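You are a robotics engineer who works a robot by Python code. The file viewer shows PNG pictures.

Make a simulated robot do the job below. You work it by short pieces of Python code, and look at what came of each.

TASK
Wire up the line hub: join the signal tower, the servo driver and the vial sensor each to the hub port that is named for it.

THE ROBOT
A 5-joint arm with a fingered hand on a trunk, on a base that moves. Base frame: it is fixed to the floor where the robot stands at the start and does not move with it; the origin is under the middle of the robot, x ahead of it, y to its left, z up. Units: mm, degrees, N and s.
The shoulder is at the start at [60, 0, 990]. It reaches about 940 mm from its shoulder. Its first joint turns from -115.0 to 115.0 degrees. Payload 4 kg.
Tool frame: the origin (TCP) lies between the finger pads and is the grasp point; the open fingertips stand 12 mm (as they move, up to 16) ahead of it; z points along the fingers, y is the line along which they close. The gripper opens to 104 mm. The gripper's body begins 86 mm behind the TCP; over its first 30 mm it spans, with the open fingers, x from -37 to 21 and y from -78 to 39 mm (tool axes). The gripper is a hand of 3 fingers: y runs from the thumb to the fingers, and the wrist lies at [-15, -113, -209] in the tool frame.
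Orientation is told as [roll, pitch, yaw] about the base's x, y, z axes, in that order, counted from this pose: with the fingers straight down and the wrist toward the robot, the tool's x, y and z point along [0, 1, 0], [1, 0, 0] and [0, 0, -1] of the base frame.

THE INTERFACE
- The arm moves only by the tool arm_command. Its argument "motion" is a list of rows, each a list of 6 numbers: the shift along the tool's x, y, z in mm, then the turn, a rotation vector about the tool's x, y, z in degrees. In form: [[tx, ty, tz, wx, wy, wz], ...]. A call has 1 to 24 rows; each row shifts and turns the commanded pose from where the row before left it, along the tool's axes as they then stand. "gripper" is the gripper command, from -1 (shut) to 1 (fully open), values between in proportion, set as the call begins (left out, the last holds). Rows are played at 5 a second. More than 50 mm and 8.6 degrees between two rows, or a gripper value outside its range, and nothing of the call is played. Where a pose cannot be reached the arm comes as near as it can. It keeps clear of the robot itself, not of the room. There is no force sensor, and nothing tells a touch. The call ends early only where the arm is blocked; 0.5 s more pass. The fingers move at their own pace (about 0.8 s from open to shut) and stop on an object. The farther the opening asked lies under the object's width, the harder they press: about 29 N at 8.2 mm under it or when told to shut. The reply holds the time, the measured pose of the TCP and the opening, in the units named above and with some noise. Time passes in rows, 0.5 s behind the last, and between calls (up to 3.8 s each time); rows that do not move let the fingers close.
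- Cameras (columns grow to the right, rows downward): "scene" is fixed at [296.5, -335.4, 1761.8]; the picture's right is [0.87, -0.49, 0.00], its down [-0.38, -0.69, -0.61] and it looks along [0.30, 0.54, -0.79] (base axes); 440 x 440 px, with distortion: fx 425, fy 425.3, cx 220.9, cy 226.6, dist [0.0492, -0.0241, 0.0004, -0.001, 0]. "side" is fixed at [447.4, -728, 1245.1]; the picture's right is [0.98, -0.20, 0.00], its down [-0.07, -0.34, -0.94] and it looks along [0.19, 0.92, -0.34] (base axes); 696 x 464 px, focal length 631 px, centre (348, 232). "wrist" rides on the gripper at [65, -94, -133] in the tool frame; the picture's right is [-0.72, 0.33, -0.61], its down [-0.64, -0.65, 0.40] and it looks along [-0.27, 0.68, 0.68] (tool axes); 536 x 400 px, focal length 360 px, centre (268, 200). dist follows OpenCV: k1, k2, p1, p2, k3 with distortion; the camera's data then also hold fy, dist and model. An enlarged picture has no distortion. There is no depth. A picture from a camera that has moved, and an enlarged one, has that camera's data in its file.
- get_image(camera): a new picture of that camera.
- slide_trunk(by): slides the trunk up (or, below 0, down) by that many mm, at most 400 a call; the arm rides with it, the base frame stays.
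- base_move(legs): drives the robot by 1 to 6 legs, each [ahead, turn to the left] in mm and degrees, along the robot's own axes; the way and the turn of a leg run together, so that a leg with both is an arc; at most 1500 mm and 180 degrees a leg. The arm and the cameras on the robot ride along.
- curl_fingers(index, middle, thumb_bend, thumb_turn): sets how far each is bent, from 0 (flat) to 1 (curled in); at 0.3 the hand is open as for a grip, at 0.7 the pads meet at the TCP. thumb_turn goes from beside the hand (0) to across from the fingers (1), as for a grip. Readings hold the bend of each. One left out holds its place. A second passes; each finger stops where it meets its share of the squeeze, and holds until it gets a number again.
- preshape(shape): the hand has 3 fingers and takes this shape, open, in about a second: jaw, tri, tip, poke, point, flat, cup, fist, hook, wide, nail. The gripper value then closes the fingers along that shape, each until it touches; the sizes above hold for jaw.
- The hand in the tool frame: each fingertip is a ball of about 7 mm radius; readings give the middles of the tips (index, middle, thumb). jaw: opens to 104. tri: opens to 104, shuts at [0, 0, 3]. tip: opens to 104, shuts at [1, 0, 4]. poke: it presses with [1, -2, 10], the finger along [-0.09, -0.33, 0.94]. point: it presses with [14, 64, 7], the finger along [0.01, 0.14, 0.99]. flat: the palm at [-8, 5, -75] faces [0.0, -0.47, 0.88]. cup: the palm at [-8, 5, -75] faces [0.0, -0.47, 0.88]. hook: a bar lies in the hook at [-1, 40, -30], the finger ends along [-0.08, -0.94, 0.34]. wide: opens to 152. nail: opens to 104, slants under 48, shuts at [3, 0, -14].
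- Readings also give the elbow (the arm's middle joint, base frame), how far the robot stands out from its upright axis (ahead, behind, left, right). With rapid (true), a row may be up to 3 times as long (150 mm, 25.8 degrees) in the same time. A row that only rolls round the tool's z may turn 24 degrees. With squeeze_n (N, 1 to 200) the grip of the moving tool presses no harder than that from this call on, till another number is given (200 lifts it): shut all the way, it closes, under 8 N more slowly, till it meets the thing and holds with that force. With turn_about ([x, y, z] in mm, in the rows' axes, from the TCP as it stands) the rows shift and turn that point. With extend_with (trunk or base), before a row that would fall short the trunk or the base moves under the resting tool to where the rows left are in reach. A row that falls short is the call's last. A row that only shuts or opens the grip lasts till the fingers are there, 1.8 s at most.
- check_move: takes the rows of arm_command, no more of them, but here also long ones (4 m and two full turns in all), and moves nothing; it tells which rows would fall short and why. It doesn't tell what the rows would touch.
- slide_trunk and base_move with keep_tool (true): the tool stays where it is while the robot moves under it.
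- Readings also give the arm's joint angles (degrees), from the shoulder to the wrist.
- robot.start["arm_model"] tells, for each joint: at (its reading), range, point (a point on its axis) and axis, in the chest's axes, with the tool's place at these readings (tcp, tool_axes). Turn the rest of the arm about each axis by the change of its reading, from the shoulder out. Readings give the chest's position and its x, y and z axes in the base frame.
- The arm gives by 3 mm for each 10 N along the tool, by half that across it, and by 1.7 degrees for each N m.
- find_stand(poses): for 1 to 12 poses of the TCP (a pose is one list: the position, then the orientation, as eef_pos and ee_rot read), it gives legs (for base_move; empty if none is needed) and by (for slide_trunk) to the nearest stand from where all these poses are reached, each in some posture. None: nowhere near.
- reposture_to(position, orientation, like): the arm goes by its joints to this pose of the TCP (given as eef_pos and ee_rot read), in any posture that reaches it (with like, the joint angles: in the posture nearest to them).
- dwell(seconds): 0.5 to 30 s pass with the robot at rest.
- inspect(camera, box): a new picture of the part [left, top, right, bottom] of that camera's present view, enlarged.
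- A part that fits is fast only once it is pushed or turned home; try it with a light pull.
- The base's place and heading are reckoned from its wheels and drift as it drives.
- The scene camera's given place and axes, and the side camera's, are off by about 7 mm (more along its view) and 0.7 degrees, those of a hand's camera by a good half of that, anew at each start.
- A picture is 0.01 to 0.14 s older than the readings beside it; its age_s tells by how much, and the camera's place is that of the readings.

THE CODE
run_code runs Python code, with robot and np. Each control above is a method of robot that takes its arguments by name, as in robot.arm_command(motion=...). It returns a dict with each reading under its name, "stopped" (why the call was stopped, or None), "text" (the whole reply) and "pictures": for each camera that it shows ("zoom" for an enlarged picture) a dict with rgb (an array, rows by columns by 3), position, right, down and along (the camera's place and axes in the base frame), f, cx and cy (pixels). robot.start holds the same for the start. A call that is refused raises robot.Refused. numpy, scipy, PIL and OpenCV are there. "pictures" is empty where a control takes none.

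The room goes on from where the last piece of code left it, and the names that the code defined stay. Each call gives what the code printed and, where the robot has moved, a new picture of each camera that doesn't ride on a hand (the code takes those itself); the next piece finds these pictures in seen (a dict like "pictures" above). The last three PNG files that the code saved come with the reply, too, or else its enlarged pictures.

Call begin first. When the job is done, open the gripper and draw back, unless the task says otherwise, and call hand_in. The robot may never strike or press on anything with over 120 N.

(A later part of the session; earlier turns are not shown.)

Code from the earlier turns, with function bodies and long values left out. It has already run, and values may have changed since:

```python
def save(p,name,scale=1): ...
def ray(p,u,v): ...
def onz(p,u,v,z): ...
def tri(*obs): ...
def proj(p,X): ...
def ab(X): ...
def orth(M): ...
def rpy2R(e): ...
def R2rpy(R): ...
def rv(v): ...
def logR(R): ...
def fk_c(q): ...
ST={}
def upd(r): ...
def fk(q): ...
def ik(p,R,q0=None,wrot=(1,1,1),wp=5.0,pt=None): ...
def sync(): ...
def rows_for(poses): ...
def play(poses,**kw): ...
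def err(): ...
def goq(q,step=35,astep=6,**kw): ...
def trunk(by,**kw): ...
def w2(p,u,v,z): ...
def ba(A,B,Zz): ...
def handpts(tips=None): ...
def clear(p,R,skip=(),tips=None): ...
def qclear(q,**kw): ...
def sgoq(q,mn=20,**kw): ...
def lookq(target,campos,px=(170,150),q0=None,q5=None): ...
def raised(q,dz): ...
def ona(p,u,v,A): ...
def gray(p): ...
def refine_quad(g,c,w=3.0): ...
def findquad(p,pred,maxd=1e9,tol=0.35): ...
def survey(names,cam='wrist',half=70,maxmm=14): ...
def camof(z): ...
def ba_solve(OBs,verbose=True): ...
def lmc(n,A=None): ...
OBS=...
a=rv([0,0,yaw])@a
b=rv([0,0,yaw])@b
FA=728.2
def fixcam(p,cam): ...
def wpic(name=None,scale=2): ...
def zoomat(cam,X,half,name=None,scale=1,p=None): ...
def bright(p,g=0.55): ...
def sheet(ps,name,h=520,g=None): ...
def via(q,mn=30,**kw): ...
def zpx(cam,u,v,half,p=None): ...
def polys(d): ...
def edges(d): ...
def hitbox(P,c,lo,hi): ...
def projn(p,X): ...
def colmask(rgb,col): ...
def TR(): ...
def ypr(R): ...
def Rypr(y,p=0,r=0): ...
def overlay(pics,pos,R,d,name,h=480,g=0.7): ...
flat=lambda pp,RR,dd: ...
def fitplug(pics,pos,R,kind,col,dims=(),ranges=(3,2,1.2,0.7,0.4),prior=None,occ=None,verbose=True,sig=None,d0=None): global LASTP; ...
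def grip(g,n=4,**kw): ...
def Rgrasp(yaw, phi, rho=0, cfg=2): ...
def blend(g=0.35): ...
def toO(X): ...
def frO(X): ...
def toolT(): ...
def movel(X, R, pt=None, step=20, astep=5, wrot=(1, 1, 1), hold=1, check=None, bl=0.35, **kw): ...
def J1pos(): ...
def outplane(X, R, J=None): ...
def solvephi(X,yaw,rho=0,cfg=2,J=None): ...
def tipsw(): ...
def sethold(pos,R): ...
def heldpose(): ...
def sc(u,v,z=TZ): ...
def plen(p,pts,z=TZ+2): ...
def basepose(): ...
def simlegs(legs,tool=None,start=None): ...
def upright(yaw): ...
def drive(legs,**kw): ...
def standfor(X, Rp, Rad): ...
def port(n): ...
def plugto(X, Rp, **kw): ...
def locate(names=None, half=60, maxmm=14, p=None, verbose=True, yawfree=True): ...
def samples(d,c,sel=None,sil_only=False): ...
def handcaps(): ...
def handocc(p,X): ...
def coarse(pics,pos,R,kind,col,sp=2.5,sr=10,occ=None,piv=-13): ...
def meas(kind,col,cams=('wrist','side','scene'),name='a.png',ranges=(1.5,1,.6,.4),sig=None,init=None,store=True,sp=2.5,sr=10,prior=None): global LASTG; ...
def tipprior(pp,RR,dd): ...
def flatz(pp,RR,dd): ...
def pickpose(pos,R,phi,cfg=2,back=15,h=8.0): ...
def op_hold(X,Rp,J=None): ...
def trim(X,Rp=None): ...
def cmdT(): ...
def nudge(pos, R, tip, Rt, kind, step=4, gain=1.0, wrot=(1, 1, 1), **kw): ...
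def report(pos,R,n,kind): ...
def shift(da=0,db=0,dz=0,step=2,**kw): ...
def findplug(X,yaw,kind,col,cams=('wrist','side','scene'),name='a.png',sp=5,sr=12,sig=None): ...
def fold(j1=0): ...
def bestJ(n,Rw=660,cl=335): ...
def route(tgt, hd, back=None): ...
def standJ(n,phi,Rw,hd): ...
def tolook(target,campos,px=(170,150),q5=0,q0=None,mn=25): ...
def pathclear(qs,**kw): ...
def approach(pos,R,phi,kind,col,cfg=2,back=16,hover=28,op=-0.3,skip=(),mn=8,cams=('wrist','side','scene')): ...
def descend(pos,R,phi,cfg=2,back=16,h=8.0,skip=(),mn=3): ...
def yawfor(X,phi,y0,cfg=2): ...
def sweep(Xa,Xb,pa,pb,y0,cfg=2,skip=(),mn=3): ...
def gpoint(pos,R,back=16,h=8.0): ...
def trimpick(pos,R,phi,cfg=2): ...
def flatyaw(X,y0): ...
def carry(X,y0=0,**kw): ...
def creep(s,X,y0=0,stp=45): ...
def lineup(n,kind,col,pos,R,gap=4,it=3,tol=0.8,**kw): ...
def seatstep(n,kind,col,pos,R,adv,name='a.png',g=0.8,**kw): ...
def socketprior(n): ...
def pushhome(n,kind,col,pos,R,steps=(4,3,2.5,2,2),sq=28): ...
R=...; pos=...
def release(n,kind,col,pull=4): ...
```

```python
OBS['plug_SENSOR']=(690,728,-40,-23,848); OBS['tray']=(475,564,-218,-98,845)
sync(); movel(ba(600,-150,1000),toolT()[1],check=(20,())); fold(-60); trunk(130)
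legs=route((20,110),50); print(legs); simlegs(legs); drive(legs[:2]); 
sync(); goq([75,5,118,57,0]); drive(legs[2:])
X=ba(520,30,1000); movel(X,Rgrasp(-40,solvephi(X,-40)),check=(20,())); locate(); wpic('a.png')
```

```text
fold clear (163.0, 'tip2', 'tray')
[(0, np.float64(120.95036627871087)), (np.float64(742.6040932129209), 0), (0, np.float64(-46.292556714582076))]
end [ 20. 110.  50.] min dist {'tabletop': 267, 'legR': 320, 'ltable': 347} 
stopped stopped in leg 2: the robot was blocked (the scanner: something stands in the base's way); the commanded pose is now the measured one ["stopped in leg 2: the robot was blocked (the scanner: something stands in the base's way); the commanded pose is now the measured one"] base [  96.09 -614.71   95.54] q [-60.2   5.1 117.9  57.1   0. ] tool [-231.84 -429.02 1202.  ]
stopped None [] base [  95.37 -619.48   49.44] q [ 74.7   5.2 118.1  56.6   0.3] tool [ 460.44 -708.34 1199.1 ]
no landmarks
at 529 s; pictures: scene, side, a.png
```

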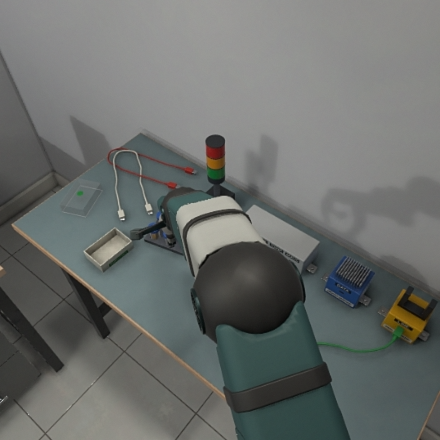

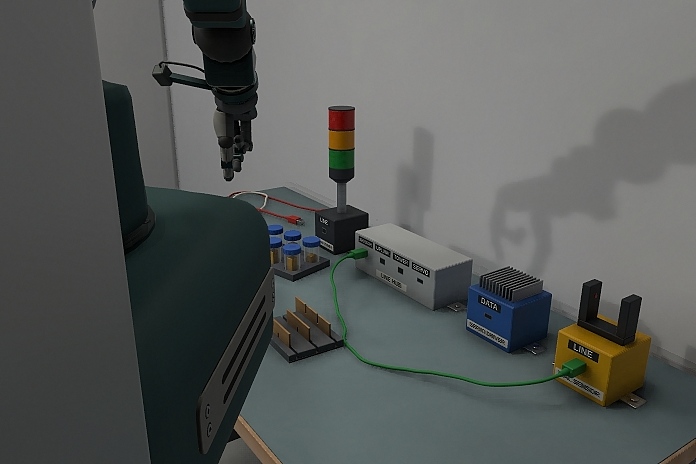

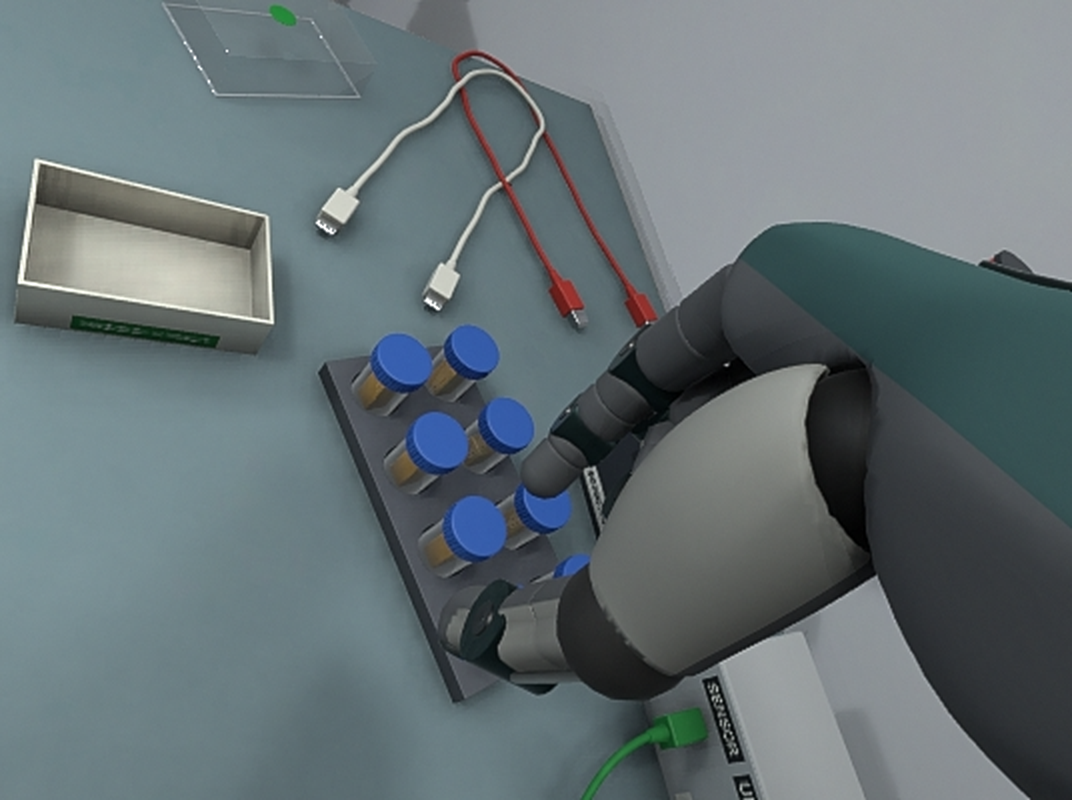

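```python
def drive(legs,**kw):
    r=upd(robot.base_move(legs=[[float(x),float(y)] for x,y in legs],**kw)); sync()
    ex=[l for l in r['text'].split('\n') if not any(l.startswith(k) for k in('t:','eef','ee_','finger','shape','bend','joint','elbow','trunk','robot x','stands','chest'))]
    print('base',basepose(),'q',ST['q'],'tool',ab(toolT()[0]))
    if r['stopped'] or ex: raise Exception('drive: %s %s'%(r['stopped'],ex))
    return r
fold(20)
drive([(-130,0)])
legs=route((10,110),50,back=False); simlegs(legs); drive(legs[:2])
sync(); goq([75,5,118,57,0]); drive([(0,50-basepose()[2])])
X=ba(560,-120,1000); movel(X,Rgrasp(-70,solvephi(X,-70)),check=(20,())); locate(); wpic('a.png')
```

```text
fold clear (153.2, 'tip0', 'rack')
base [  12.21 -715.07   49.64] q [ 19.3   5.  118.2  56.9   0.2] tool [ 345.49 -484.59 1199.7 ]
end [ 10. 110.  50.] min dist {'tabletop': 355, 'legR': 406, 'ltable': 347} 
base [ 18.63 105.73  89.84] q [ 19.3   5.1 118.2  56.9   0.2] tool [ 119.55  502.38 1200.8 ]
base [ 17.48 104.47  50.44] q [ 74.9   5.2 118.   57.    0.1] tool [ 381.32   22.78 1200.7 ]
locate ['pUPLINK', 'pTOWER', 'pSERVO', 'lSENSOR', 'lUPLINK', 'lTOWER', 'lSERVO', 'pservo'] shift [ 5.43 -5.11 -0.46] yaw -0.23 res [0.23 0.36 1.06 0.16 0.17 0.18 0.34 0.76]
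at 551 s; pictures: scene, side, a.png
```

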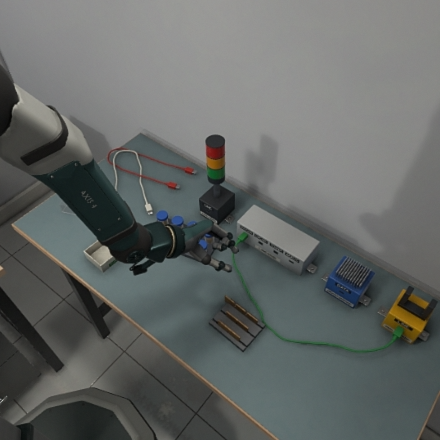

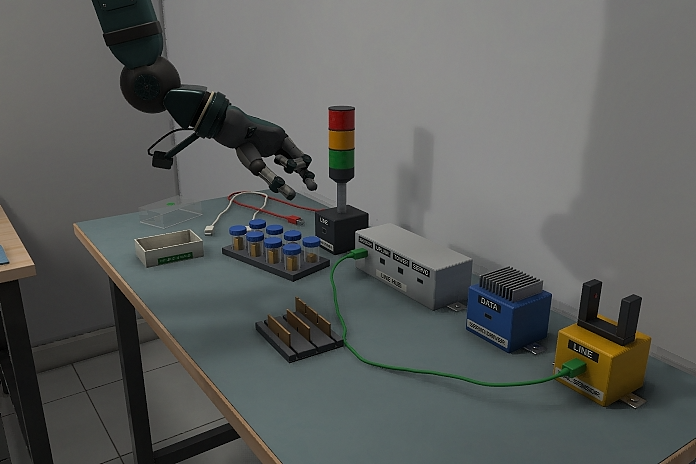

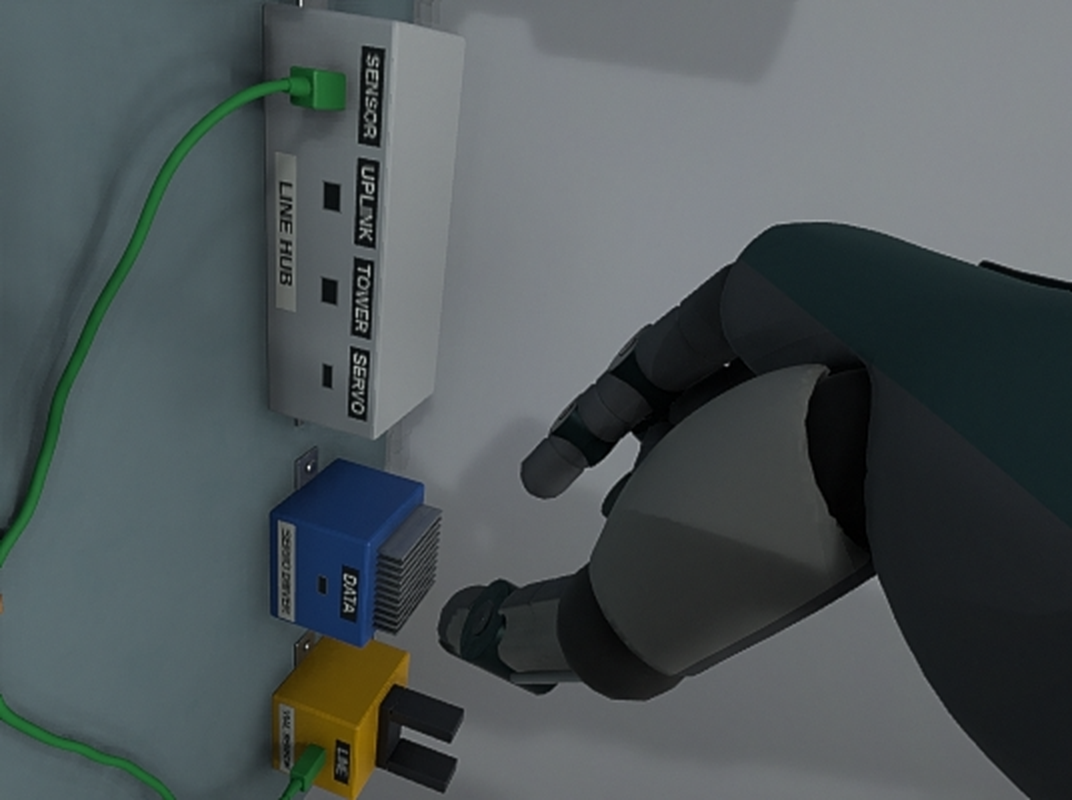

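```python
sync(); movel(ba(480,200,1050),upright(10),check=(20,()))
w1=findplug(ba(577,300,0),-122.6,'D','w',cams=('wrist','side'),sp=2,sr=4,name=None)
w2_=findplug(ba(648,258,0),-123,'D','w',cams=('wrist','scene'),sp=5,sr=8,name='b.png')
r2=findplug(ba(753,262,0),-108,'L','r',sp=6,sr=8,name=None)
r1=findplug(ba(838,262,0),-108,'L','r',cams=('wrist','scene'),sp=8,sr=8,name='c.png')
print(solvephi(gpoint(*w1),-122.6+12))
pos,R=approach(*w1,-35,'D','w',back=15)
```

```text
fit [577.35 300.98 807.63] ypr [-122.91   -0.4    -0.47] n [136, 173] inl 0.93 sd [0.37 0.88 0.38 0.58 0.37 0.19] sh [-1.79  0.21  0.29  0.18] {}
fit [644.1  255.55 807.58] ypr [-120.97    0.37   -0.66] n [162, 115] inl 0.92 sd [0.4  0.63 0.46 0.66 0.77 0.29] sh [-1.91 -0.89  0.32  0.14] {}
fit [765.53 261.68 807.44] ypr [-74.2    0.21   0.55] n [146, 168, 158] inl 0.98 sd [0.31 0.58 0.37 0.56 0.25 0.24] sh [-2.01  0.12  0.18  0.11  0.12 -0.09] {}
fit [846.73 263.09 807.45] ypr [-76.61  -0.24   1.14] n [27, 163] inl 0.94 sd [0.46 0.62 0.47 1.12 0.76 0.69] sh [-1.15 -0.56  0.18  0.06] {}
-29.443518372379557
skew 7.9
fit [577.66 300.55 807.25] ypr [-122.64   -0.01    0.08] n [44] inl 1.00 sd [0.37 0.16 0.49 1.39 1.23 0.69] sh [-0.  0.] {}
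at 560 s; pictures: scene, side, b.png, c.png, a.png
```

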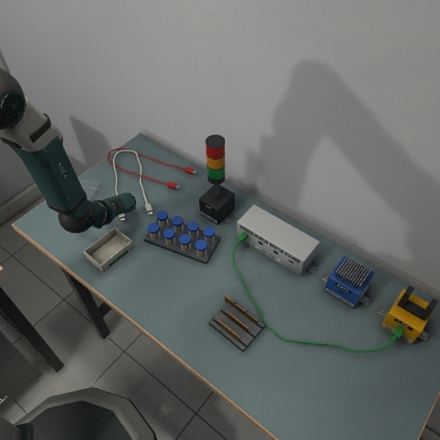

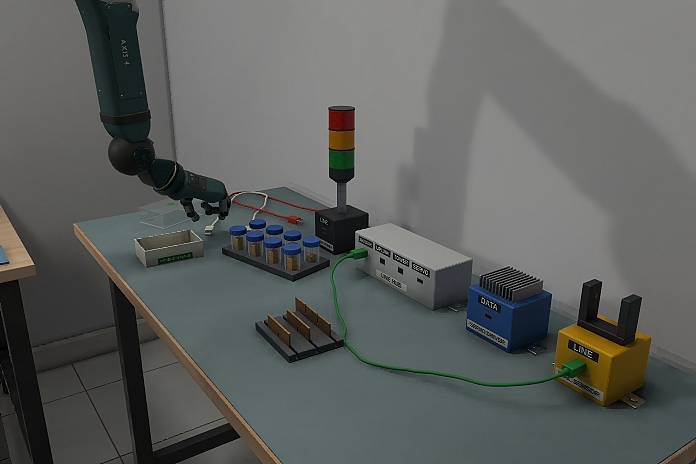

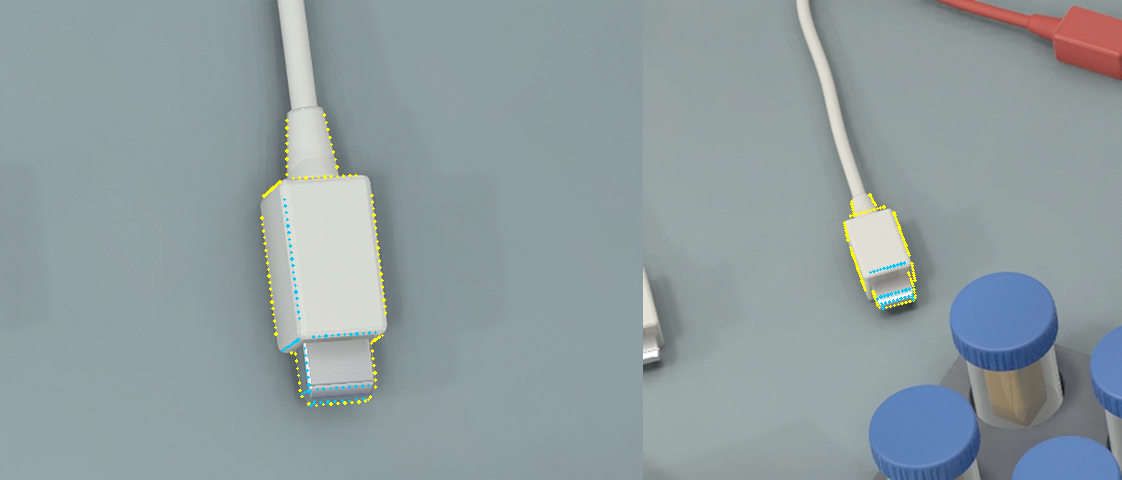

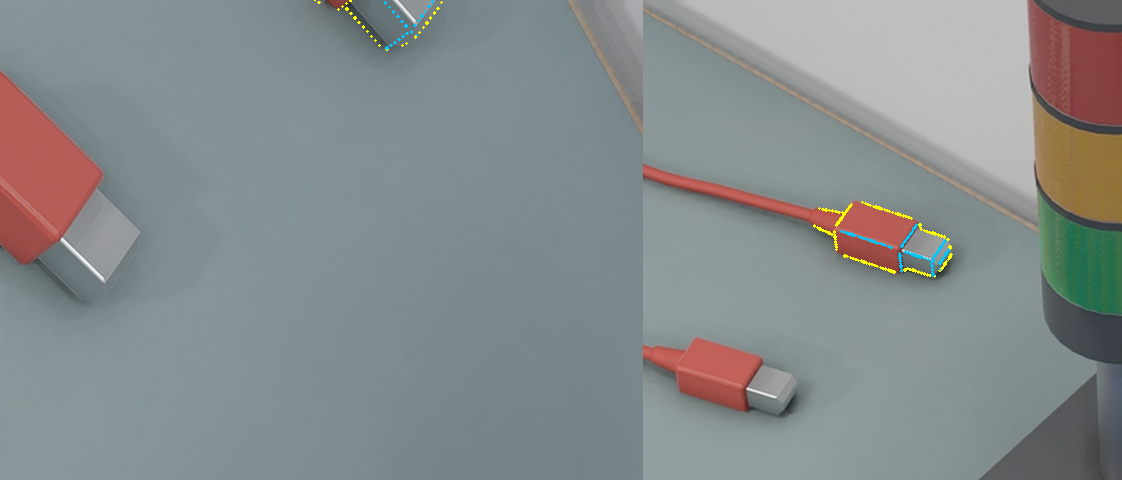

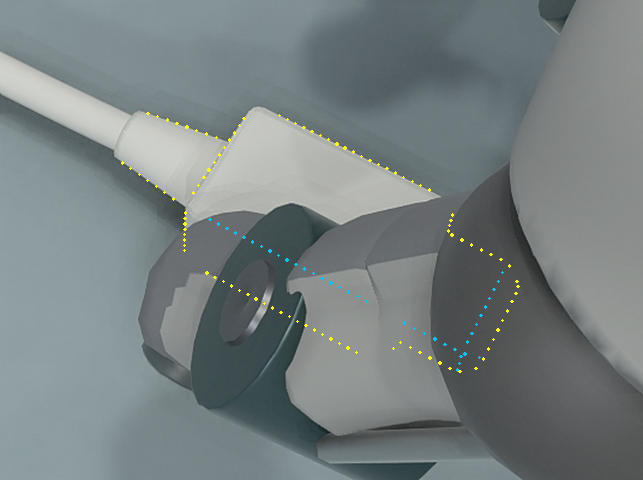

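```python
Xg,Rg=descend(pos,R,-35,back=15,h=8.3)
r=grip(-1,n=8,squeeze_n=14); print(r['finger_gap'],r['fingertips'])
movel(Xg+[0,0,45],Rg,step=8)
pos,R=meas('D','w',prior=tipprior)
X=ba(630,320,950); y=yawfor(X,-10,-100); movel(X,Rgrasp(y,-10),step=12,check=(15,()))
zoomat('scene',ba(700,400,830),70,'b.png',2); zoomat('side',ba(700,380,860),110,'c.png')
```

```text
skew 7.6
tips [607.61 301.57 809.53 561.81 322.62 809.17] (array([-0.5, -0.5,  0.4]), array([-0.1,  0.1,  0. ]))
10.9 [[0.6, 10.4, 4.1], [-7.9, -2.8, -52.3], [0.6, -15.3, 3.0]]
fit [575.51 300.43 852.09] ypr [-119.19   -1.06    0.3 ] n [58, 126] inl 0.95 sd [0.35 1.02 0.53 1.01 0.33 0.32] sh [-0.    0.59  0.13 -0.05] {}
 in hand [-12.54  -4.    -5.1 ] tilt [-4.03 36.08  0.4 ] tips in plug [-17.97  13.8    0.23 -13.61 -13.45   0.68]
at 569 s; pictures: scene, side, a.png, b.png, c.png
```

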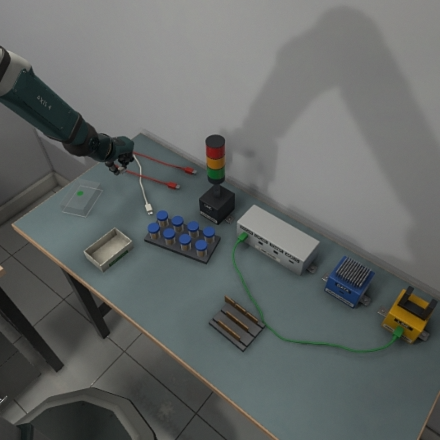

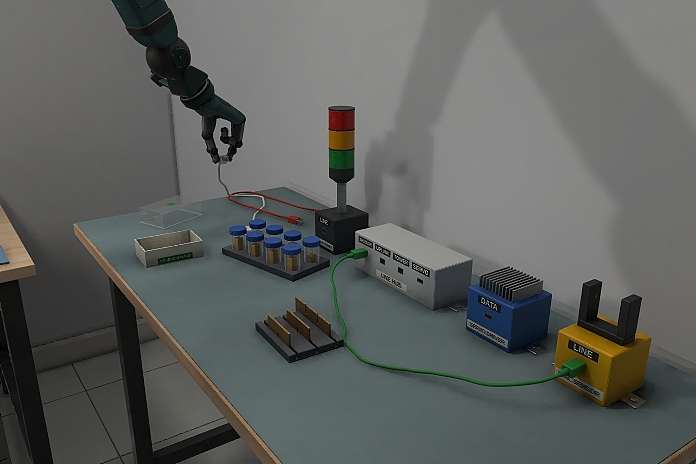

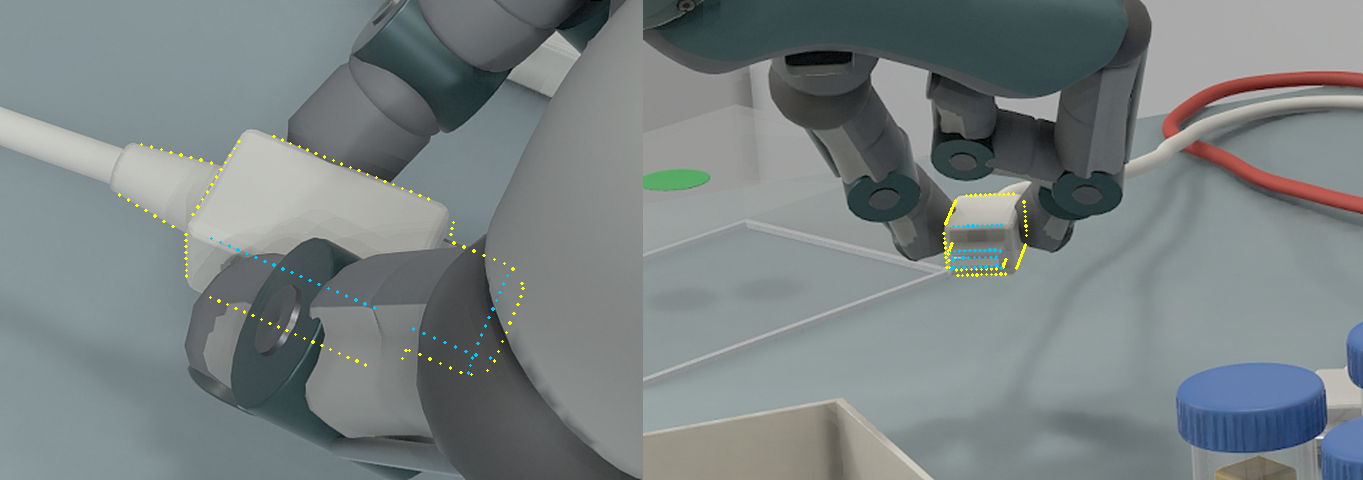

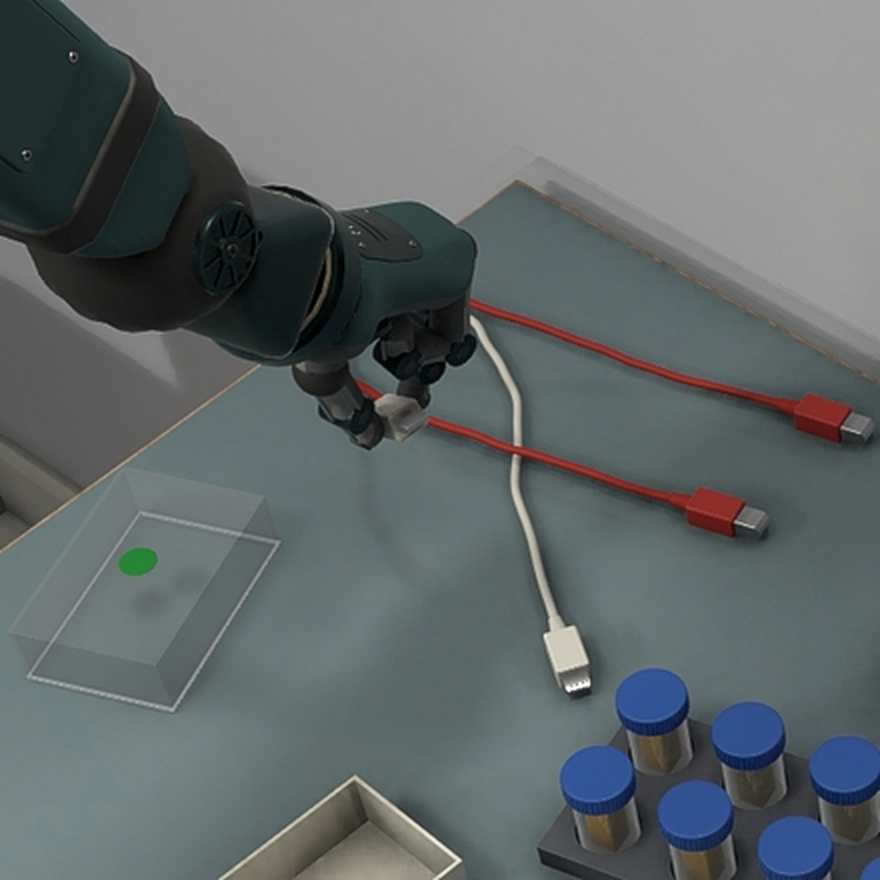

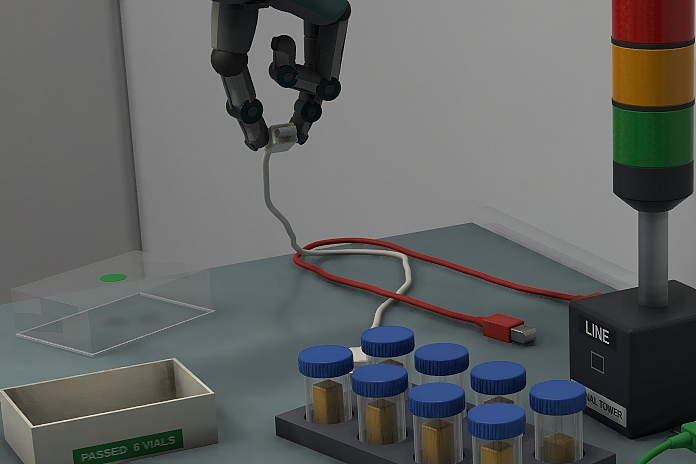

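```python
def lean(X,phi,y0=None,cfg=2,**kw):
    J=frO(J1pos()); v=X-J; H=np.degrees(np.arctan2(v@b,v@a)); g=np.degrees(np.arctan2(0.6018,0.7986*np.sin(np.radians(phi))))
    y=yawfor(X,phi,H-g if cfg==2 else H+g,cfg); kw.setdefault('check',(15,())); movel(X,Rgrasp(y,phi,0,cfg),**kw); return y
lean(ba(740,400,1020),20,step=12)
z1=zoomat('side',ba(720,380,880),120)
trunk(100)
z2=zoomat('side',ba(720,380,880),120)
lean(ba(770,450,1200),35,step=10)
z3=zoomat('side',ba(720,380,880),120)
sheet([z1,z2,z3],'a.png',420,g=.7); zoomat('scene',ba(720,380,830),70,'b.png',2); print(ST['q'],ST['r']['finger_gap'])
```

```text
[ 27.1  53.9  67.2   9.7 -49.3] 10.9
at 577 s; pictures: scene, side, a.png, b.png
```

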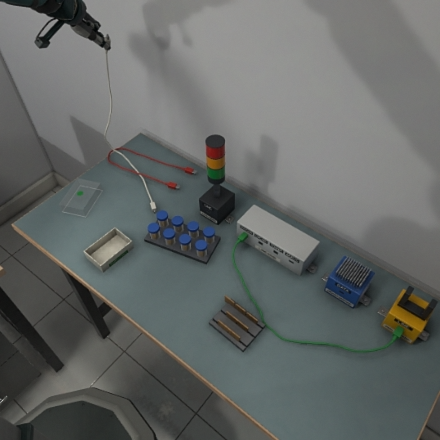

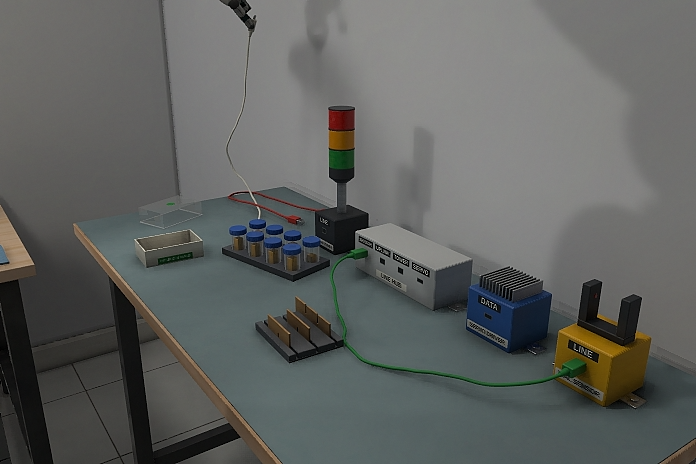

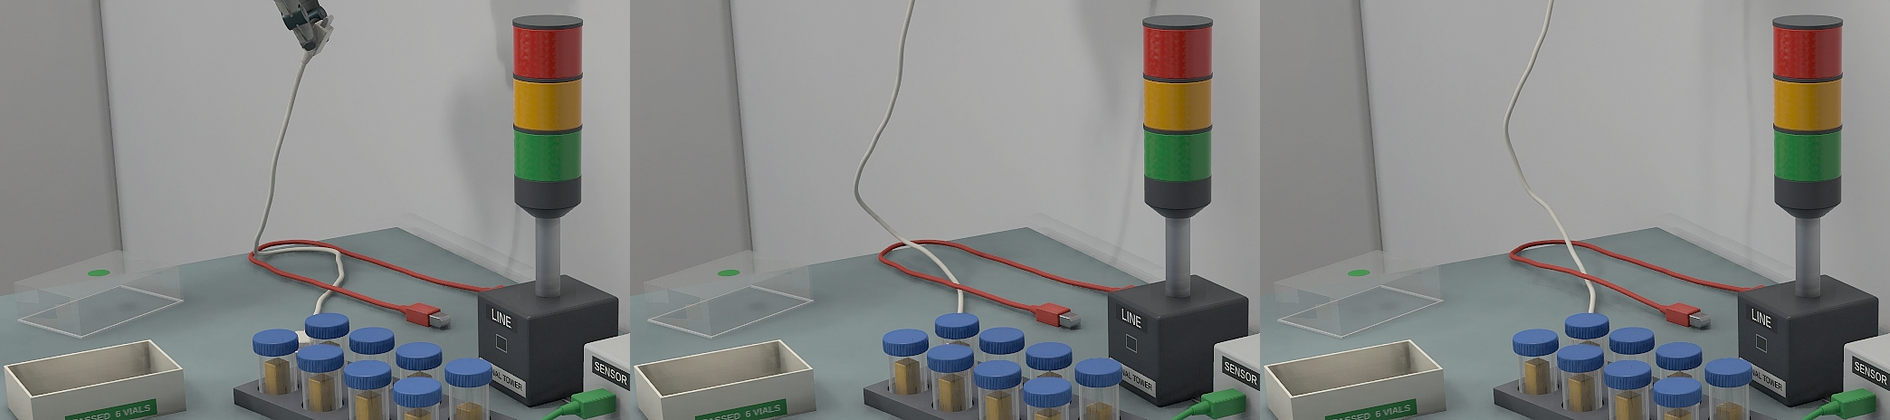

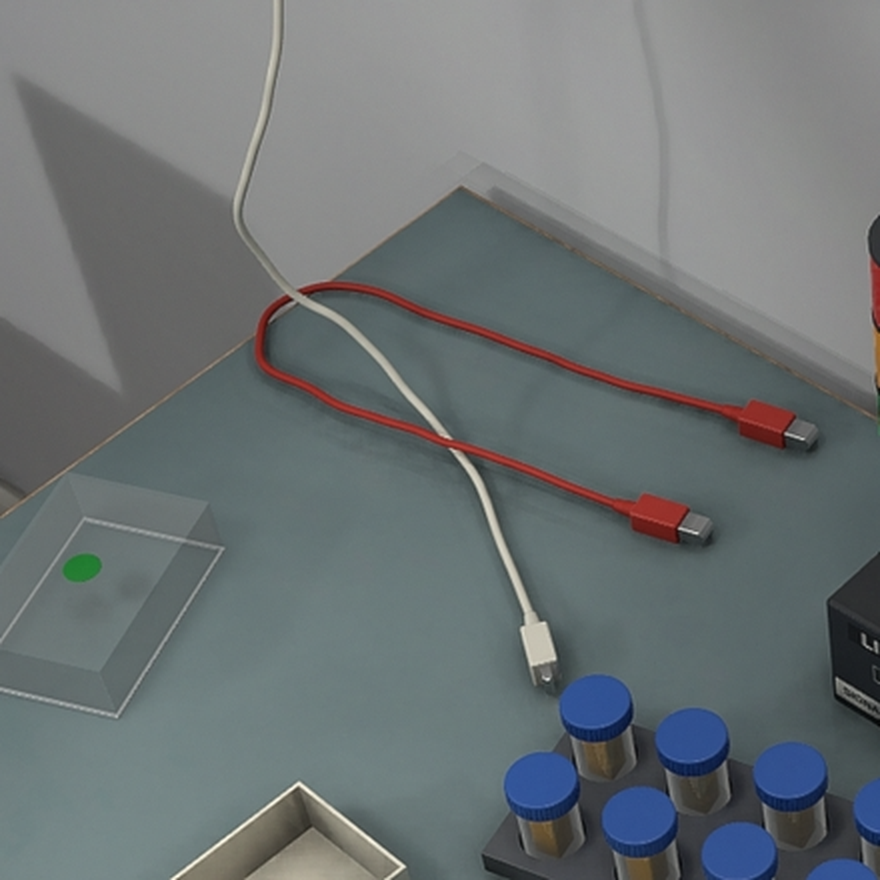

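```python
zs=[]
for zz in(1260,1320,1380):
    lean(ba(790,460,zz),40,step=8); zs.append(zoomat('side',ba(720,380,880),120))
sheet(zs,'a.png',420,g=.7); zoomat('scene',ba(720,380,830),70,'b.png',2); print(ST['q'],ST['r']['finger_gap'])
```

```text
[ 26.7  47.6  50.3  29.8 -54.5] 10.9
at 586 s; pictures: scene, side, a.png, b.png
```

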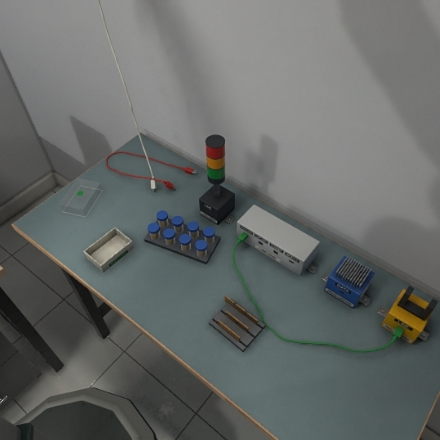

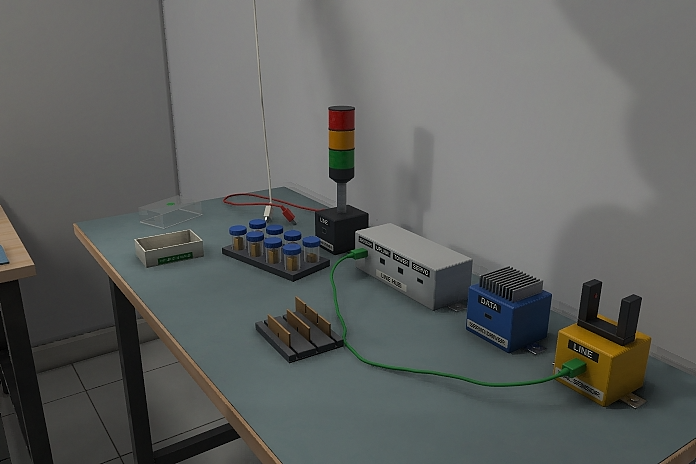

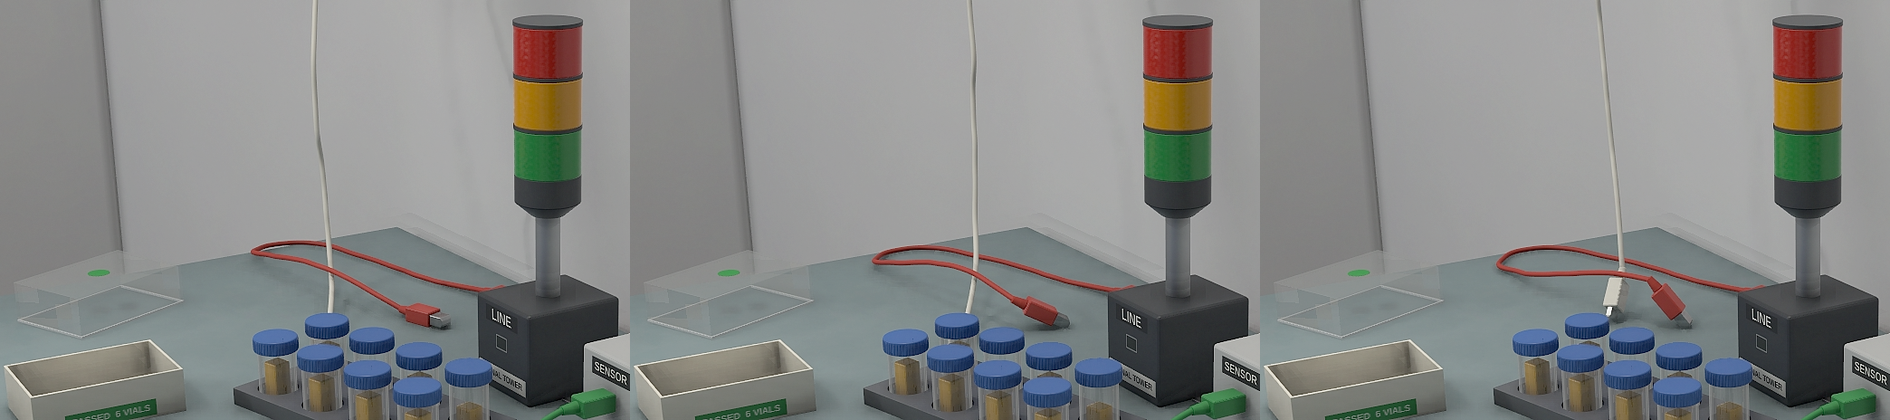

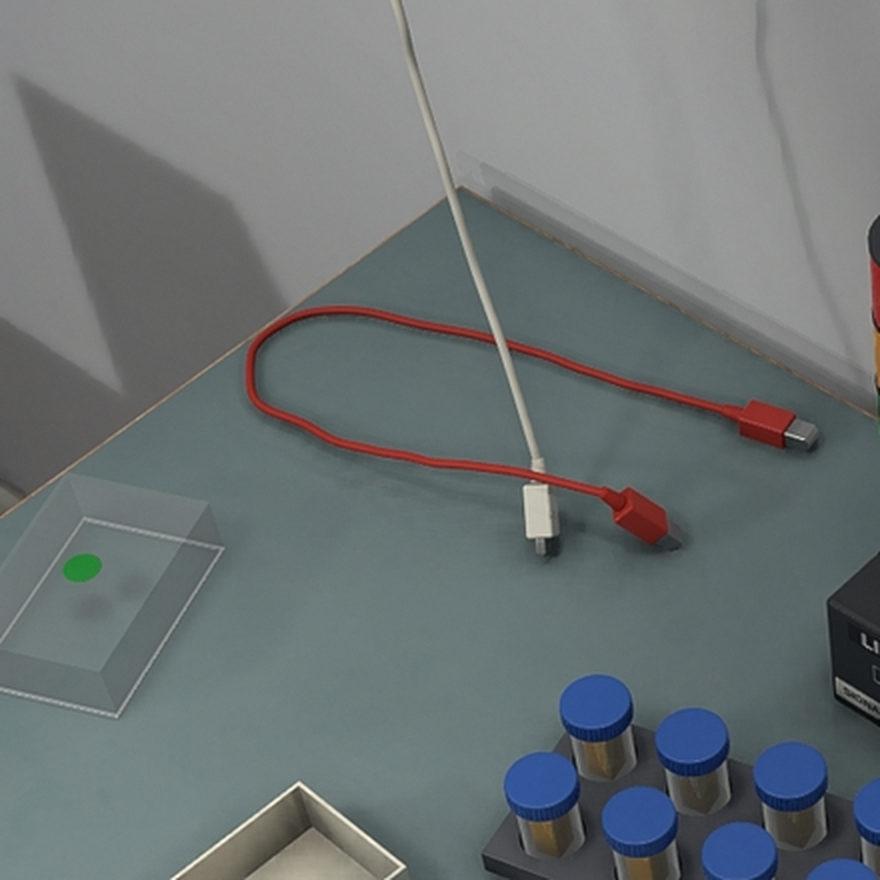

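```python
zs=[]
for zz in(1395,1415,1440):
    lean(ba(805,460,zz),40,step=5); upd(robot.dwell(seconds=1)); zs.append(zoomat('side',ba(720,380,880),120))
sheet(zs,'a.png',420,g=.7); zoomat('scene',ba(720,380,830),70,'b.png',2); print(ST['q'],ST['r']['finger_gap'])
```

```text
[ 27.2  54.9  27.4  45.5 -54.5] 12.4
at 594 s; pictures: scene, side, a.png, b.png
```

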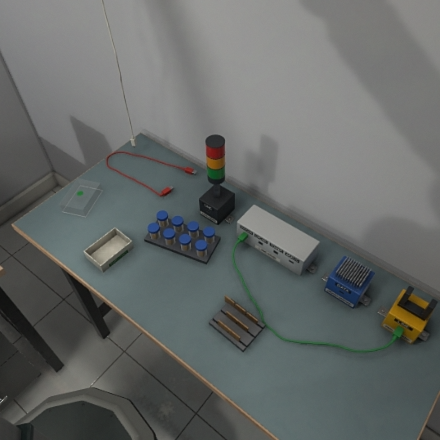

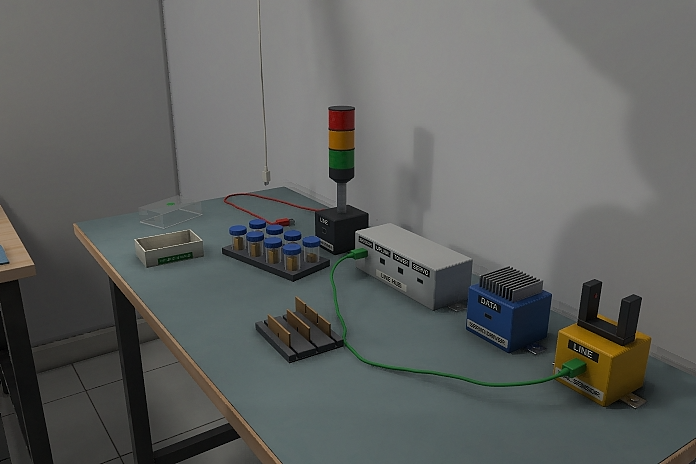

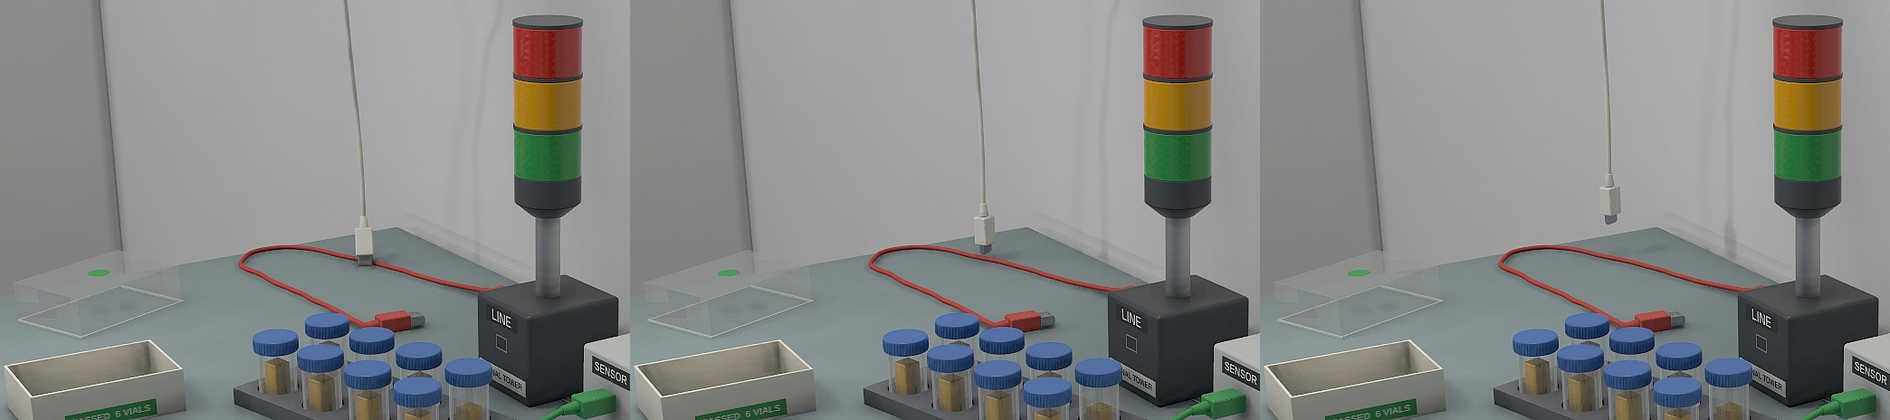

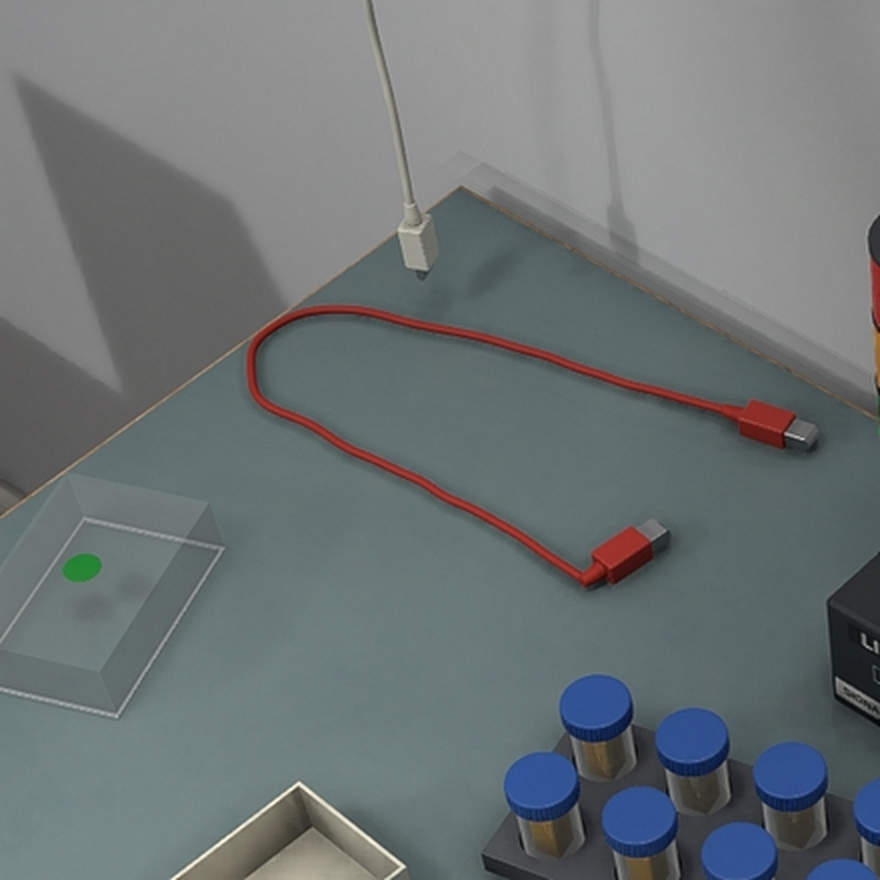

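```python
trunk(85)
lean(ba(560,420,1530),35,step=12)
p,Rt=toolT(); v=p-frO(J1pos()); H=np.degrees(np.arctan2(v@b,v@a))
movel(ba(540,420,1530),upright(H+40),step=12,astep=4); print(ST['q'])
drive([(0,90-basepose()[2])],keep_tool=True)
upd(robot.dwell(seconds=2))
simlegs([(-805,0)])
drive([(-400,0)]); z1=zoomat('side',ba(540,0,950),200); sheet([z1],'a.png',460,g=.7); print(ST['r']['finger_gap'])
```

```text
[ 21.2  39.4  43.7  96.7 -38.4]
base [ 11.99 112.61  90.68] q [ 63.4  52.2  20.6 107.  -41. ] tool [ 536.42  426.5  1533.4 ]
end [  21.5  -692.34   90.68] min dist {'tabletop': 346, 'legR': 398, 'ltable': 372} 
base [  14.83 -280.33   89.68] q [ 63.3  52.1  20.6 106.9 -41. ] tool [ 541.63   30.58 1532.4 ]
10.6
at 617 s; pictures: scene, side, a.png
```

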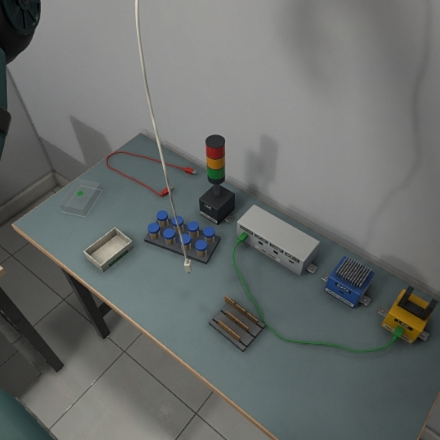

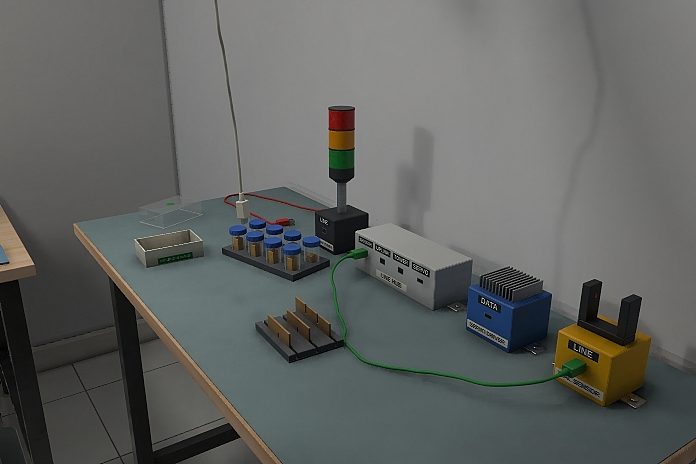

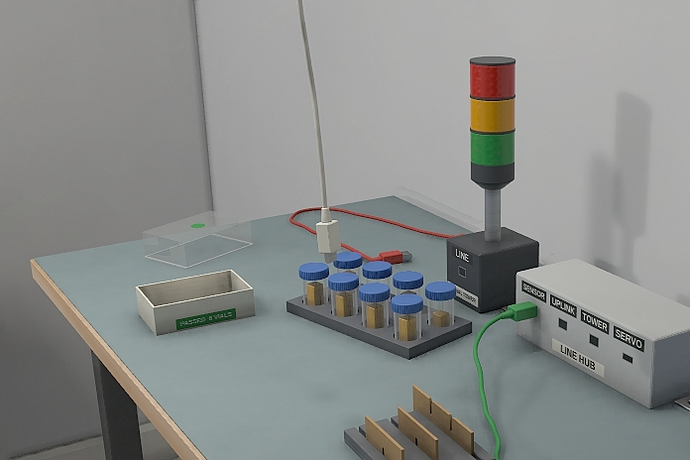

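```python
drive([(-410,0)])
lean(ba(640,-370,1500),40,step=12)
trunk(-75); upd(robot.dwell(seconds=4))
zs=zoomat('side',ba(640,-370,850),58); zc=zoomat('scene',ba(640,-370,850),37); sheet([zs,zc],'a.png',520,g=.7); print(ST['q'],ab(toolT()[0]))
```

```text
base [  12.2  -688.21   90.18] q [ 63.3  52.1  20.6 106.9 -41. ] tool [ 541.55 -374.11 1532.9 ]
[ 65.9  21.7  87.   19.1 -54.3] [ 638.45 -370.73 1428.7 ]
at 634 s; pictures: scene, side, a.png
```

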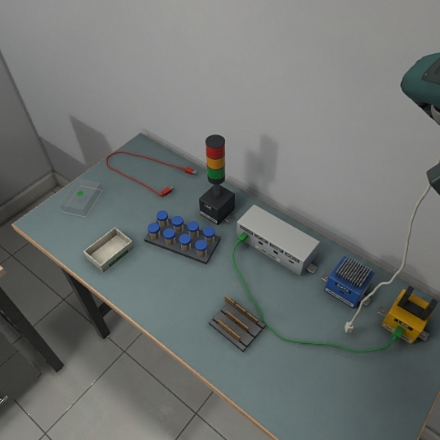

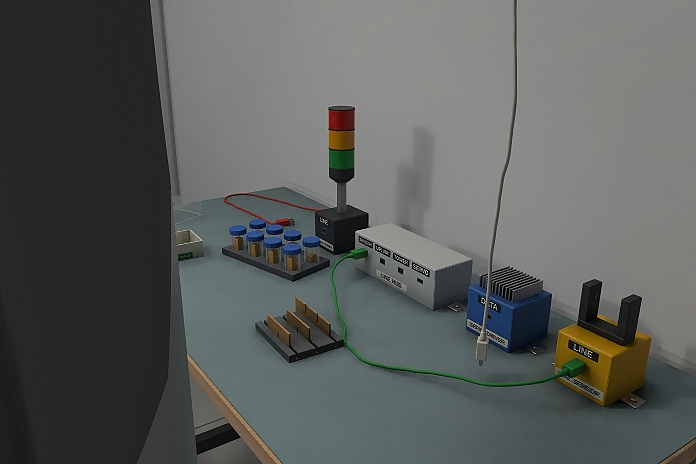

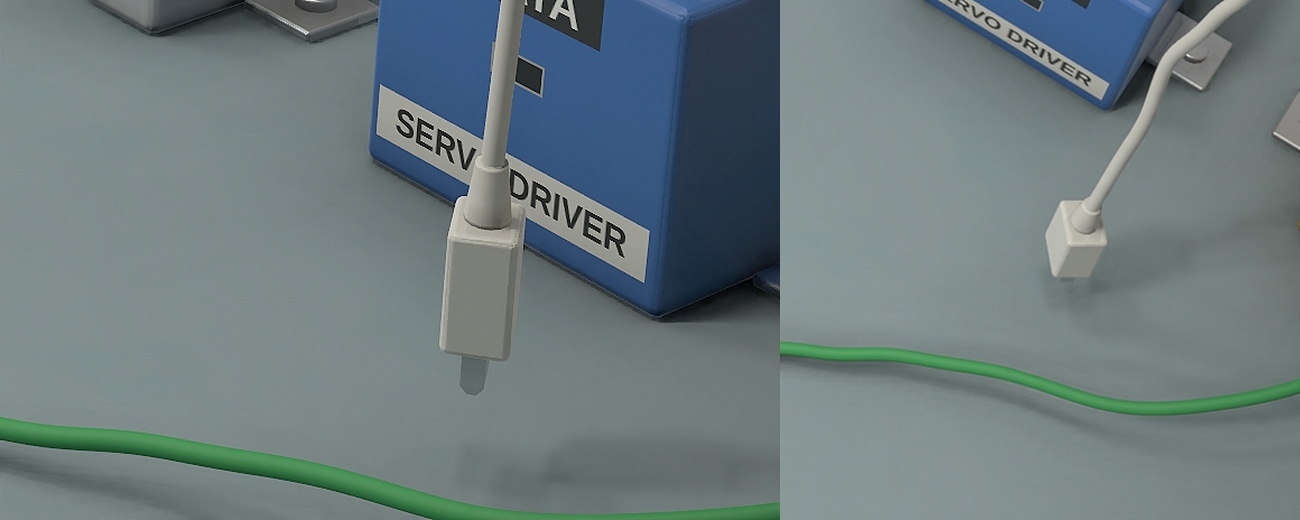

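```python
lean(ba(678,-388,1425),40,step=6); upd(robot.dwell(seconds=3))
zs=[]
for t in[(676,-386,1400),(640,-356,1375),(600,-325,1335),(550,-310,1280)]:
    lean(ba(*t),40,step=6); zs.append(zoomat('side',ba(630,-370,850),90))
sheet(zs,'a.png',320,g=.7); zoomat('scene',ba(600,-370,830),60,'b.png',2)
```

```text
at 653 s; pictures: scene, side, a.png, b.png
```

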